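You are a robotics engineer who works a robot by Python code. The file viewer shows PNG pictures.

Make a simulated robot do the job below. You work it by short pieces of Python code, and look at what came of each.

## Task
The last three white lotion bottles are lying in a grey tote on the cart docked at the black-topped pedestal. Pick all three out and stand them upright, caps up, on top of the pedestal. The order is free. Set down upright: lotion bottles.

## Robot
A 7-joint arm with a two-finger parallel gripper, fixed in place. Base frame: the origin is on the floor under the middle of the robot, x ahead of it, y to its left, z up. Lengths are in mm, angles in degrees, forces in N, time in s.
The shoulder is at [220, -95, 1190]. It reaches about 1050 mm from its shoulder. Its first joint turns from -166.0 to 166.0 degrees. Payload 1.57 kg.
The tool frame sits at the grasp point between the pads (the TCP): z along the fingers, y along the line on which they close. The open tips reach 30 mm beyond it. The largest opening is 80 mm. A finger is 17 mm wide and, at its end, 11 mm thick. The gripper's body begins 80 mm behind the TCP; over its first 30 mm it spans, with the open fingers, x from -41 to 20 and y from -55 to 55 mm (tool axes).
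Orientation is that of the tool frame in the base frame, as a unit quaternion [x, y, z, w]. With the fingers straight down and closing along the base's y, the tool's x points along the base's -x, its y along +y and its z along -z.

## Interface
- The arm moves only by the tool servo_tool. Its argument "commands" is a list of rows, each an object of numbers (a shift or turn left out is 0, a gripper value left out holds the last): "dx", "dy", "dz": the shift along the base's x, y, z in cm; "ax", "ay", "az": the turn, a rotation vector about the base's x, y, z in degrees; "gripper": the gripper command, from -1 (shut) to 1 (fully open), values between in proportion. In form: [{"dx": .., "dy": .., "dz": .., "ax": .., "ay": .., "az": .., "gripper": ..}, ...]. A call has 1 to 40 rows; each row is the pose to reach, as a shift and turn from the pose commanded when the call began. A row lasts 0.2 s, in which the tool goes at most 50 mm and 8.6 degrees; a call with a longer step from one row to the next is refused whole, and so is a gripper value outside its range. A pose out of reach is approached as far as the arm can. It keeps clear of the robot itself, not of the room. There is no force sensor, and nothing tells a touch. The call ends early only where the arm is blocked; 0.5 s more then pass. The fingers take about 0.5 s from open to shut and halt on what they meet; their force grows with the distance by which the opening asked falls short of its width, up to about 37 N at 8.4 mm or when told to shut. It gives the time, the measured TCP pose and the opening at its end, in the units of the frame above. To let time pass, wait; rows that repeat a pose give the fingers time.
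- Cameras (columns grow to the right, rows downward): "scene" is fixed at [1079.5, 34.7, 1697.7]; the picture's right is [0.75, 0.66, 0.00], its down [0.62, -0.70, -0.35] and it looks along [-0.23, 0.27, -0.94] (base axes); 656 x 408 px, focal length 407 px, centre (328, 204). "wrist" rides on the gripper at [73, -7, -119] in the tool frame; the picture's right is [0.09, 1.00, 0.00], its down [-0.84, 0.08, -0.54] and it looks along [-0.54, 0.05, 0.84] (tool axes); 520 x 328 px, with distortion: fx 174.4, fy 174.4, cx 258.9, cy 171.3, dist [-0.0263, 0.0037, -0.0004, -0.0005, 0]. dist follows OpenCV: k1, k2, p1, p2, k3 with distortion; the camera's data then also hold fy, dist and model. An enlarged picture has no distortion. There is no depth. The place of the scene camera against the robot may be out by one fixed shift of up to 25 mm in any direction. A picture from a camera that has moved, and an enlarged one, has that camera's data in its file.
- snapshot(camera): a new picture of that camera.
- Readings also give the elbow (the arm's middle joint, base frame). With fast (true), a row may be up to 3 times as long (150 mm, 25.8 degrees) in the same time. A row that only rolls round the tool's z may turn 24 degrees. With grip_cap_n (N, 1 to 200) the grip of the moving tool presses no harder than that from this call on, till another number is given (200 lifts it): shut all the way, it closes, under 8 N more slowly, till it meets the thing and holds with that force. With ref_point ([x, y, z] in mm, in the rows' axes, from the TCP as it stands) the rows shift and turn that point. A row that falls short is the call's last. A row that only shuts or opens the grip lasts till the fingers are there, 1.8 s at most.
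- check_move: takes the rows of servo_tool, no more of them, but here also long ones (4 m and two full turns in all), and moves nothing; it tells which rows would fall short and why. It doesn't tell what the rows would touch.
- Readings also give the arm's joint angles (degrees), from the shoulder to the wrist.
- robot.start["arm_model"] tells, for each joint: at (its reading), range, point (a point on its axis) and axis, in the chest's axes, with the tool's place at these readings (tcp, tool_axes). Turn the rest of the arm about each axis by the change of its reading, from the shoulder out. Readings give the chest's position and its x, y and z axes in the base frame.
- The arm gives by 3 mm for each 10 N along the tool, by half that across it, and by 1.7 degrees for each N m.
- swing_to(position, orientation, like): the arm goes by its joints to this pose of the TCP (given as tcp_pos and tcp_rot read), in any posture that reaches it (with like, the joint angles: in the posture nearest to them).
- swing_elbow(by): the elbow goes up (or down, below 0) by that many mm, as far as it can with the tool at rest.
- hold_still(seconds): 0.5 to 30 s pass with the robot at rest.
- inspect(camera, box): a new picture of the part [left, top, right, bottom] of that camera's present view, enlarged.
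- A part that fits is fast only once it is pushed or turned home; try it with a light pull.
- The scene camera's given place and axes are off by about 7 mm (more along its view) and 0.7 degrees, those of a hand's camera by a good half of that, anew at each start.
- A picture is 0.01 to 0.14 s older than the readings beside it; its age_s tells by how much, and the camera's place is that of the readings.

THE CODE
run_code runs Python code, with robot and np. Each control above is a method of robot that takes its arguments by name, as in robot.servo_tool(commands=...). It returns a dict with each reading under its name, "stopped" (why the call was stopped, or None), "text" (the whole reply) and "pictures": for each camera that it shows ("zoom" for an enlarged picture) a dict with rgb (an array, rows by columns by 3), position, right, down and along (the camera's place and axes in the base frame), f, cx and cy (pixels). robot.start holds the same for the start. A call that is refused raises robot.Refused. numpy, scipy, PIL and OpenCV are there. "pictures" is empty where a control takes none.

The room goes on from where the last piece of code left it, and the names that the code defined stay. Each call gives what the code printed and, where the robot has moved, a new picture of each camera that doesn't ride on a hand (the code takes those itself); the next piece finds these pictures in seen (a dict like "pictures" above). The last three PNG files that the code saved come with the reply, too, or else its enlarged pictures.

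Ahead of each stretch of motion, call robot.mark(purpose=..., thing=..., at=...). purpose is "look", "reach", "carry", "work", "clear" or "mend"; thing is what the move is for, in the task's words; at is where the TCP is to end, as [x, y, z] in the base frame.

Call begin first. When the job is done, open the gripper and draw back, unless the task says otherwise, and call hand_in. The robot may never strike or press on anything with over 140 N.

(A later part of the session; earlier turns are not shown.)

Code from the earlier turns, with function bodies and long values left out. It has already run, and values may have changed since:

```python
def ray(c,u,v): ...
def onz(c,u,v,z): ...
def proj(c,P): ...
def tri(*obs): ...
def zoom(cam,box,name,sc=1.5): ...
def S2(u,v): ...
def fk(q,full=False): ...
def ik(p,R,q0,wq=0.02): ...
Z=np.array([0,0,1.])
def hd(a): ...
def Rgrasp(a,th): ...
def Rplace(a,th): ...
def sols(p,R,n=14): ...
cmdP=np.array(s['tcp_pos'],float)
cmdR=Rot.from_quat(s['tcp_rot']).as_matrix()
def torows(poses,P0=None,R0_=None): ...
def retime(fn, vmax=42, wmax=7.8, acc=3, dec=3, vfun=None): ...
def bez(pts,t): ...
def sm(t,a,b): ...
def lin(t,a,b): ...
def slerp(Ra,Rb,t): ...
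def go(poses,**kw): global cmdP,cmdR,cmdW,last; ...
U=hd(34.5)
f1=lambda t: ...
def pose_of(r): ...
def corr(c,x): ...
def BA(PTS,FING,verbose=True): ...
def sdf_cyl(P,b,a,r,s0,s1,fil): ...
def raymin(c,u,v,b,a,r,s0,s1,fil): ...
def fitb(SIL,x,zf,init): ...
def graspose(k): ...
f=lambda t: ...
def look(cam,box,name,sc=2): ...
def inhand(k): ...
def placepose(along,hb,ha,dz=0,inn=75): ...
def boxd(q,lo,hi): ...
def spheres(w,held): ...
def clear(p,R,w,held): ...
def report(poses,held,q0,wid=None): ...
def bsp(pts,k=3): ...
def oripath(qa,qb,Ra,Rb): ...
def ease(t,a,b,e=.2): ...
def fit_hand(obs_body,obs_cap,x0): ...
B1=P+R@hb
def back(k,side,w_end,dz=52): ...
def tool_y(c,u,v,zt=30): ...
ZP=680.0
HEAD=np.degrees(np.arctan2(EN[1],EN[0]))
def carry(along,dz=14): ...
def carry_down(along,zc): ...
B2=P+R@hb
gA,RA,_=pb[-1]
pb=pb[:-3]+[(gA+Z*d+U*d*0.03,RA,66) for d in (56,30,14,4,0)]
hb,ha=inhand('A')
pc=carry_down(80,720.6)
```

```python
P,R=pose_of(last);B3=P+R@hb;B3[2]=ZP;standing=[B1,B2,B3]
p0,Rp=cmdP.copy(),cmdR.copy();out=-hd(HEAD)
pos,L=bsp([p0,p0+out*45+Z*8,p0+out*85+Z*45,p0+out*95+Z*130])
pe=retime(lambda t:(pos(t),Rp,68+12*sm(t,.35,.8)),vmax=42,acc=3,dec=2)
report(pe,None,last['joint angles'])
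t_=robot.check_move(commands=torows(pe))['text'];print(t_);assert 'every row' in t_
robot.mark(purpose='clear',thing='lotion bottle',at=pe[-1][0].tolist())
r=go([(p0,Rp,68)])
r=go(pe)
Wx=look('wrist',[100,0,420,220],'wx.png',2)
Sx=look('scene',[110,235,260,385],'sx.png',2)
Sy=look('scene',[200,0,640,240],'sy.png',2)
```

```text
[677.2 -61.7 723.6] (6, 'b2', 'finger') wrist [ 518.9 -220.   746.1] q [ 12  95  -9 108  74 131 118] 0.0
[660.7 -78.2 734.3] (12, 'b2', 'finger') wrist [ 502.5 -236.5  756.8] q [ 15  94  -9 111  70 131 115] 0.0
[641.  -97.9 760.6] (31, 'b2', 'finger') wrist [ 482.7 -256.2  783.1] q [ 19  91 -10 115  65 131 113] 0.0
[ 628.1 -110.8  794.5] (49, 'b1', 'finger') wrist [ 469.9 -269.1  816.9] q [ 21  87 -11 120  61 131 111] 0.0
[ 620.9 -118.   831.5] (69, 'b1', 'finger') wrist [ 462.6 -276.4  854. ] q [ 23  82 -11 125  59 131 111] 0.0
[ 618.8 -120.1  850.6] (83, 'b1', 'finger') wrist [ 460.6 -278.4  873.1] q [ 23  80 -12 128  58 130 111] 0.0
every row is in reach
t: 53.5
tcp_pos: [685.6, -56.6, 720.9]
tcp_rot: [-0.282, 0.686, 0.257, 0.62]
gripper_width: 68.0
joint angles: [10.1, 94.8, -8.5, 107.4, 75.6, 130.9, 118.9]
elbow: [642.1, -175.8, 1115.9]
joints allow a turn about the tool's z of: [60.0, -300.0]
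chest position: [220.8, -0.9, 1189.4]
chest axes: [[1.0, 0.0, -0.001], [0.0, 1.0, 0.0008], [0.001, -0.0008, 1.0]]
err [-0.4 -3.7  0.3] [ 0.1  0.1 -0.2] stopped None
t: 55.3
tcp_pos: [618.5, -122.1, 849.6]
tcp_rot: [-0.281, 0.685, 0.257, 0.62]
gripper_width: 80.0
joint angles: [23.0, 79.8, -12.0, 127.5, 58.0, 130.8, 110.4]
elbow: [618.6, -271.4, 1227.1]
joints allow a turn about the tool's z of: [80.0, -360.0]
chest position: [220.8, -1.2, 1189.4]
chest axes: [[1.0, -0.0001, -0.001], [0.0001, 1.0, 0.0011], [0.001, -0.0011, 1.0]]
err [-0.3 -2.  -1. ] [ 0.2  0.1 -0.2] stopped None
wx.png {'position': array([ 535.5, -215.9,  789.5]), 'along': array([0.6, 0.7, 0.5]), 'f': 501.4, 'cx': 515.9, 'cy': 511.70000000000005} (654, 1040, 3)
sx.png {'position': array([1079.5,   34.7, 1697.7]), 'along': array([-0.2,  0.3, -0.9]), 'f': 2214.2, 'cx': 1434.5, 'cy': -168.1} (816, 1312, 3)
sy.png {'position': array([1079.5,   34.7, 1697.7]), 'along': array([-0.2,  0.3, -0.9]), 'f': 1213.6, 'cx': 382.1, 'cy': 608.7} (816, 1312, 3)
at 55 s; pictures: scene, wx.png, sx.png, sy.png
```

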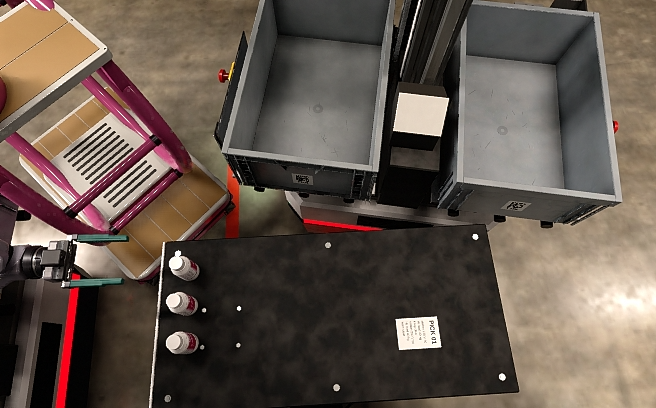

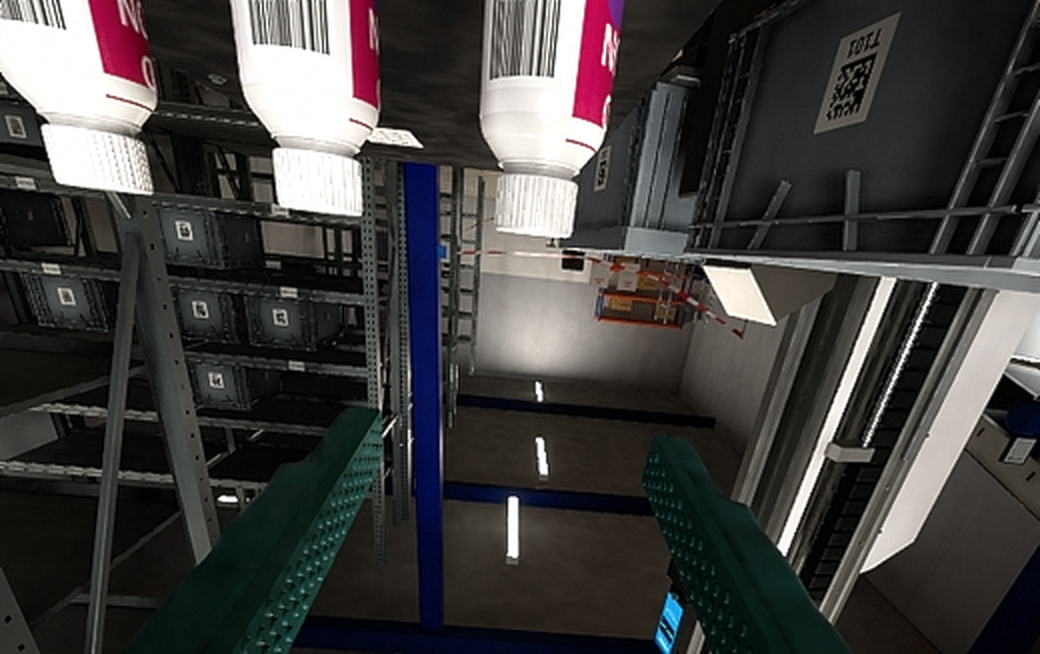

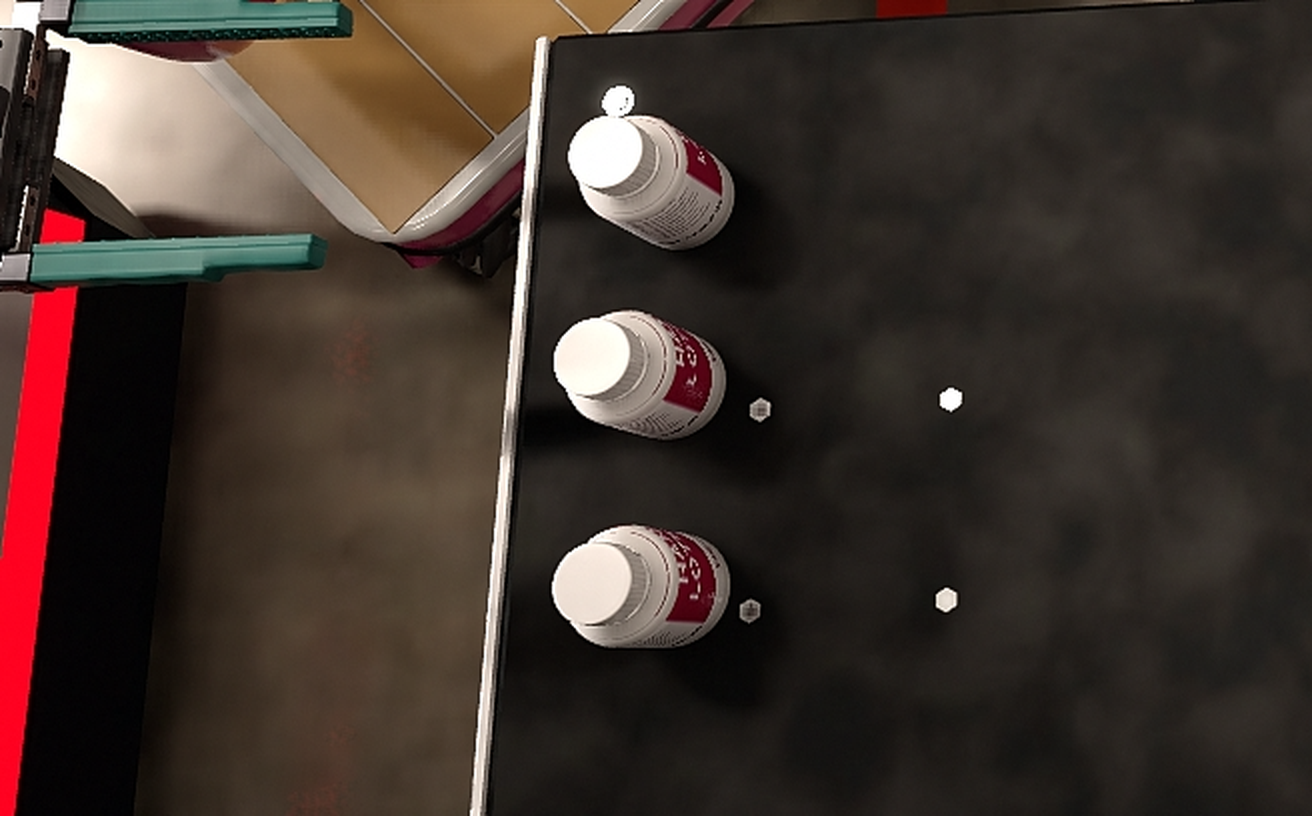

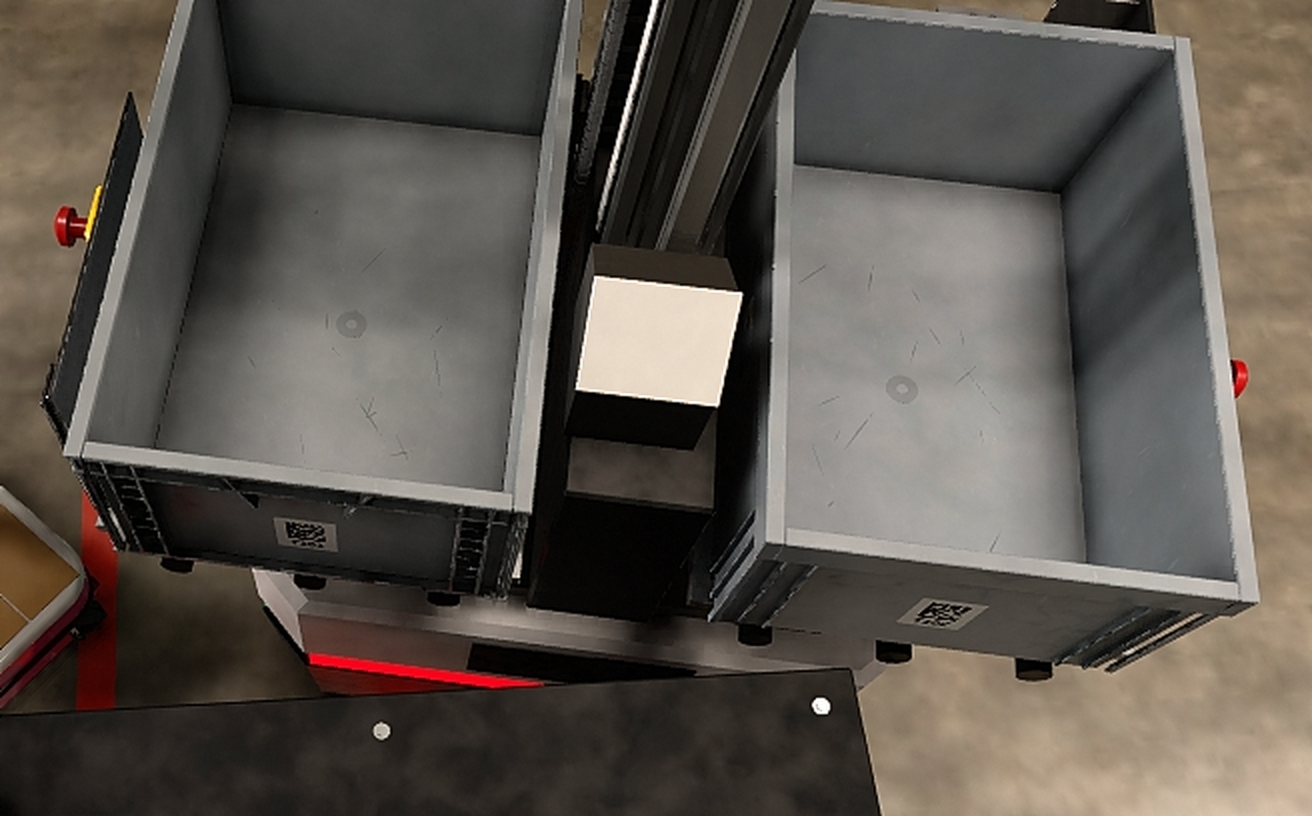

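Request:
hand_in()

```text
Handed in.
```

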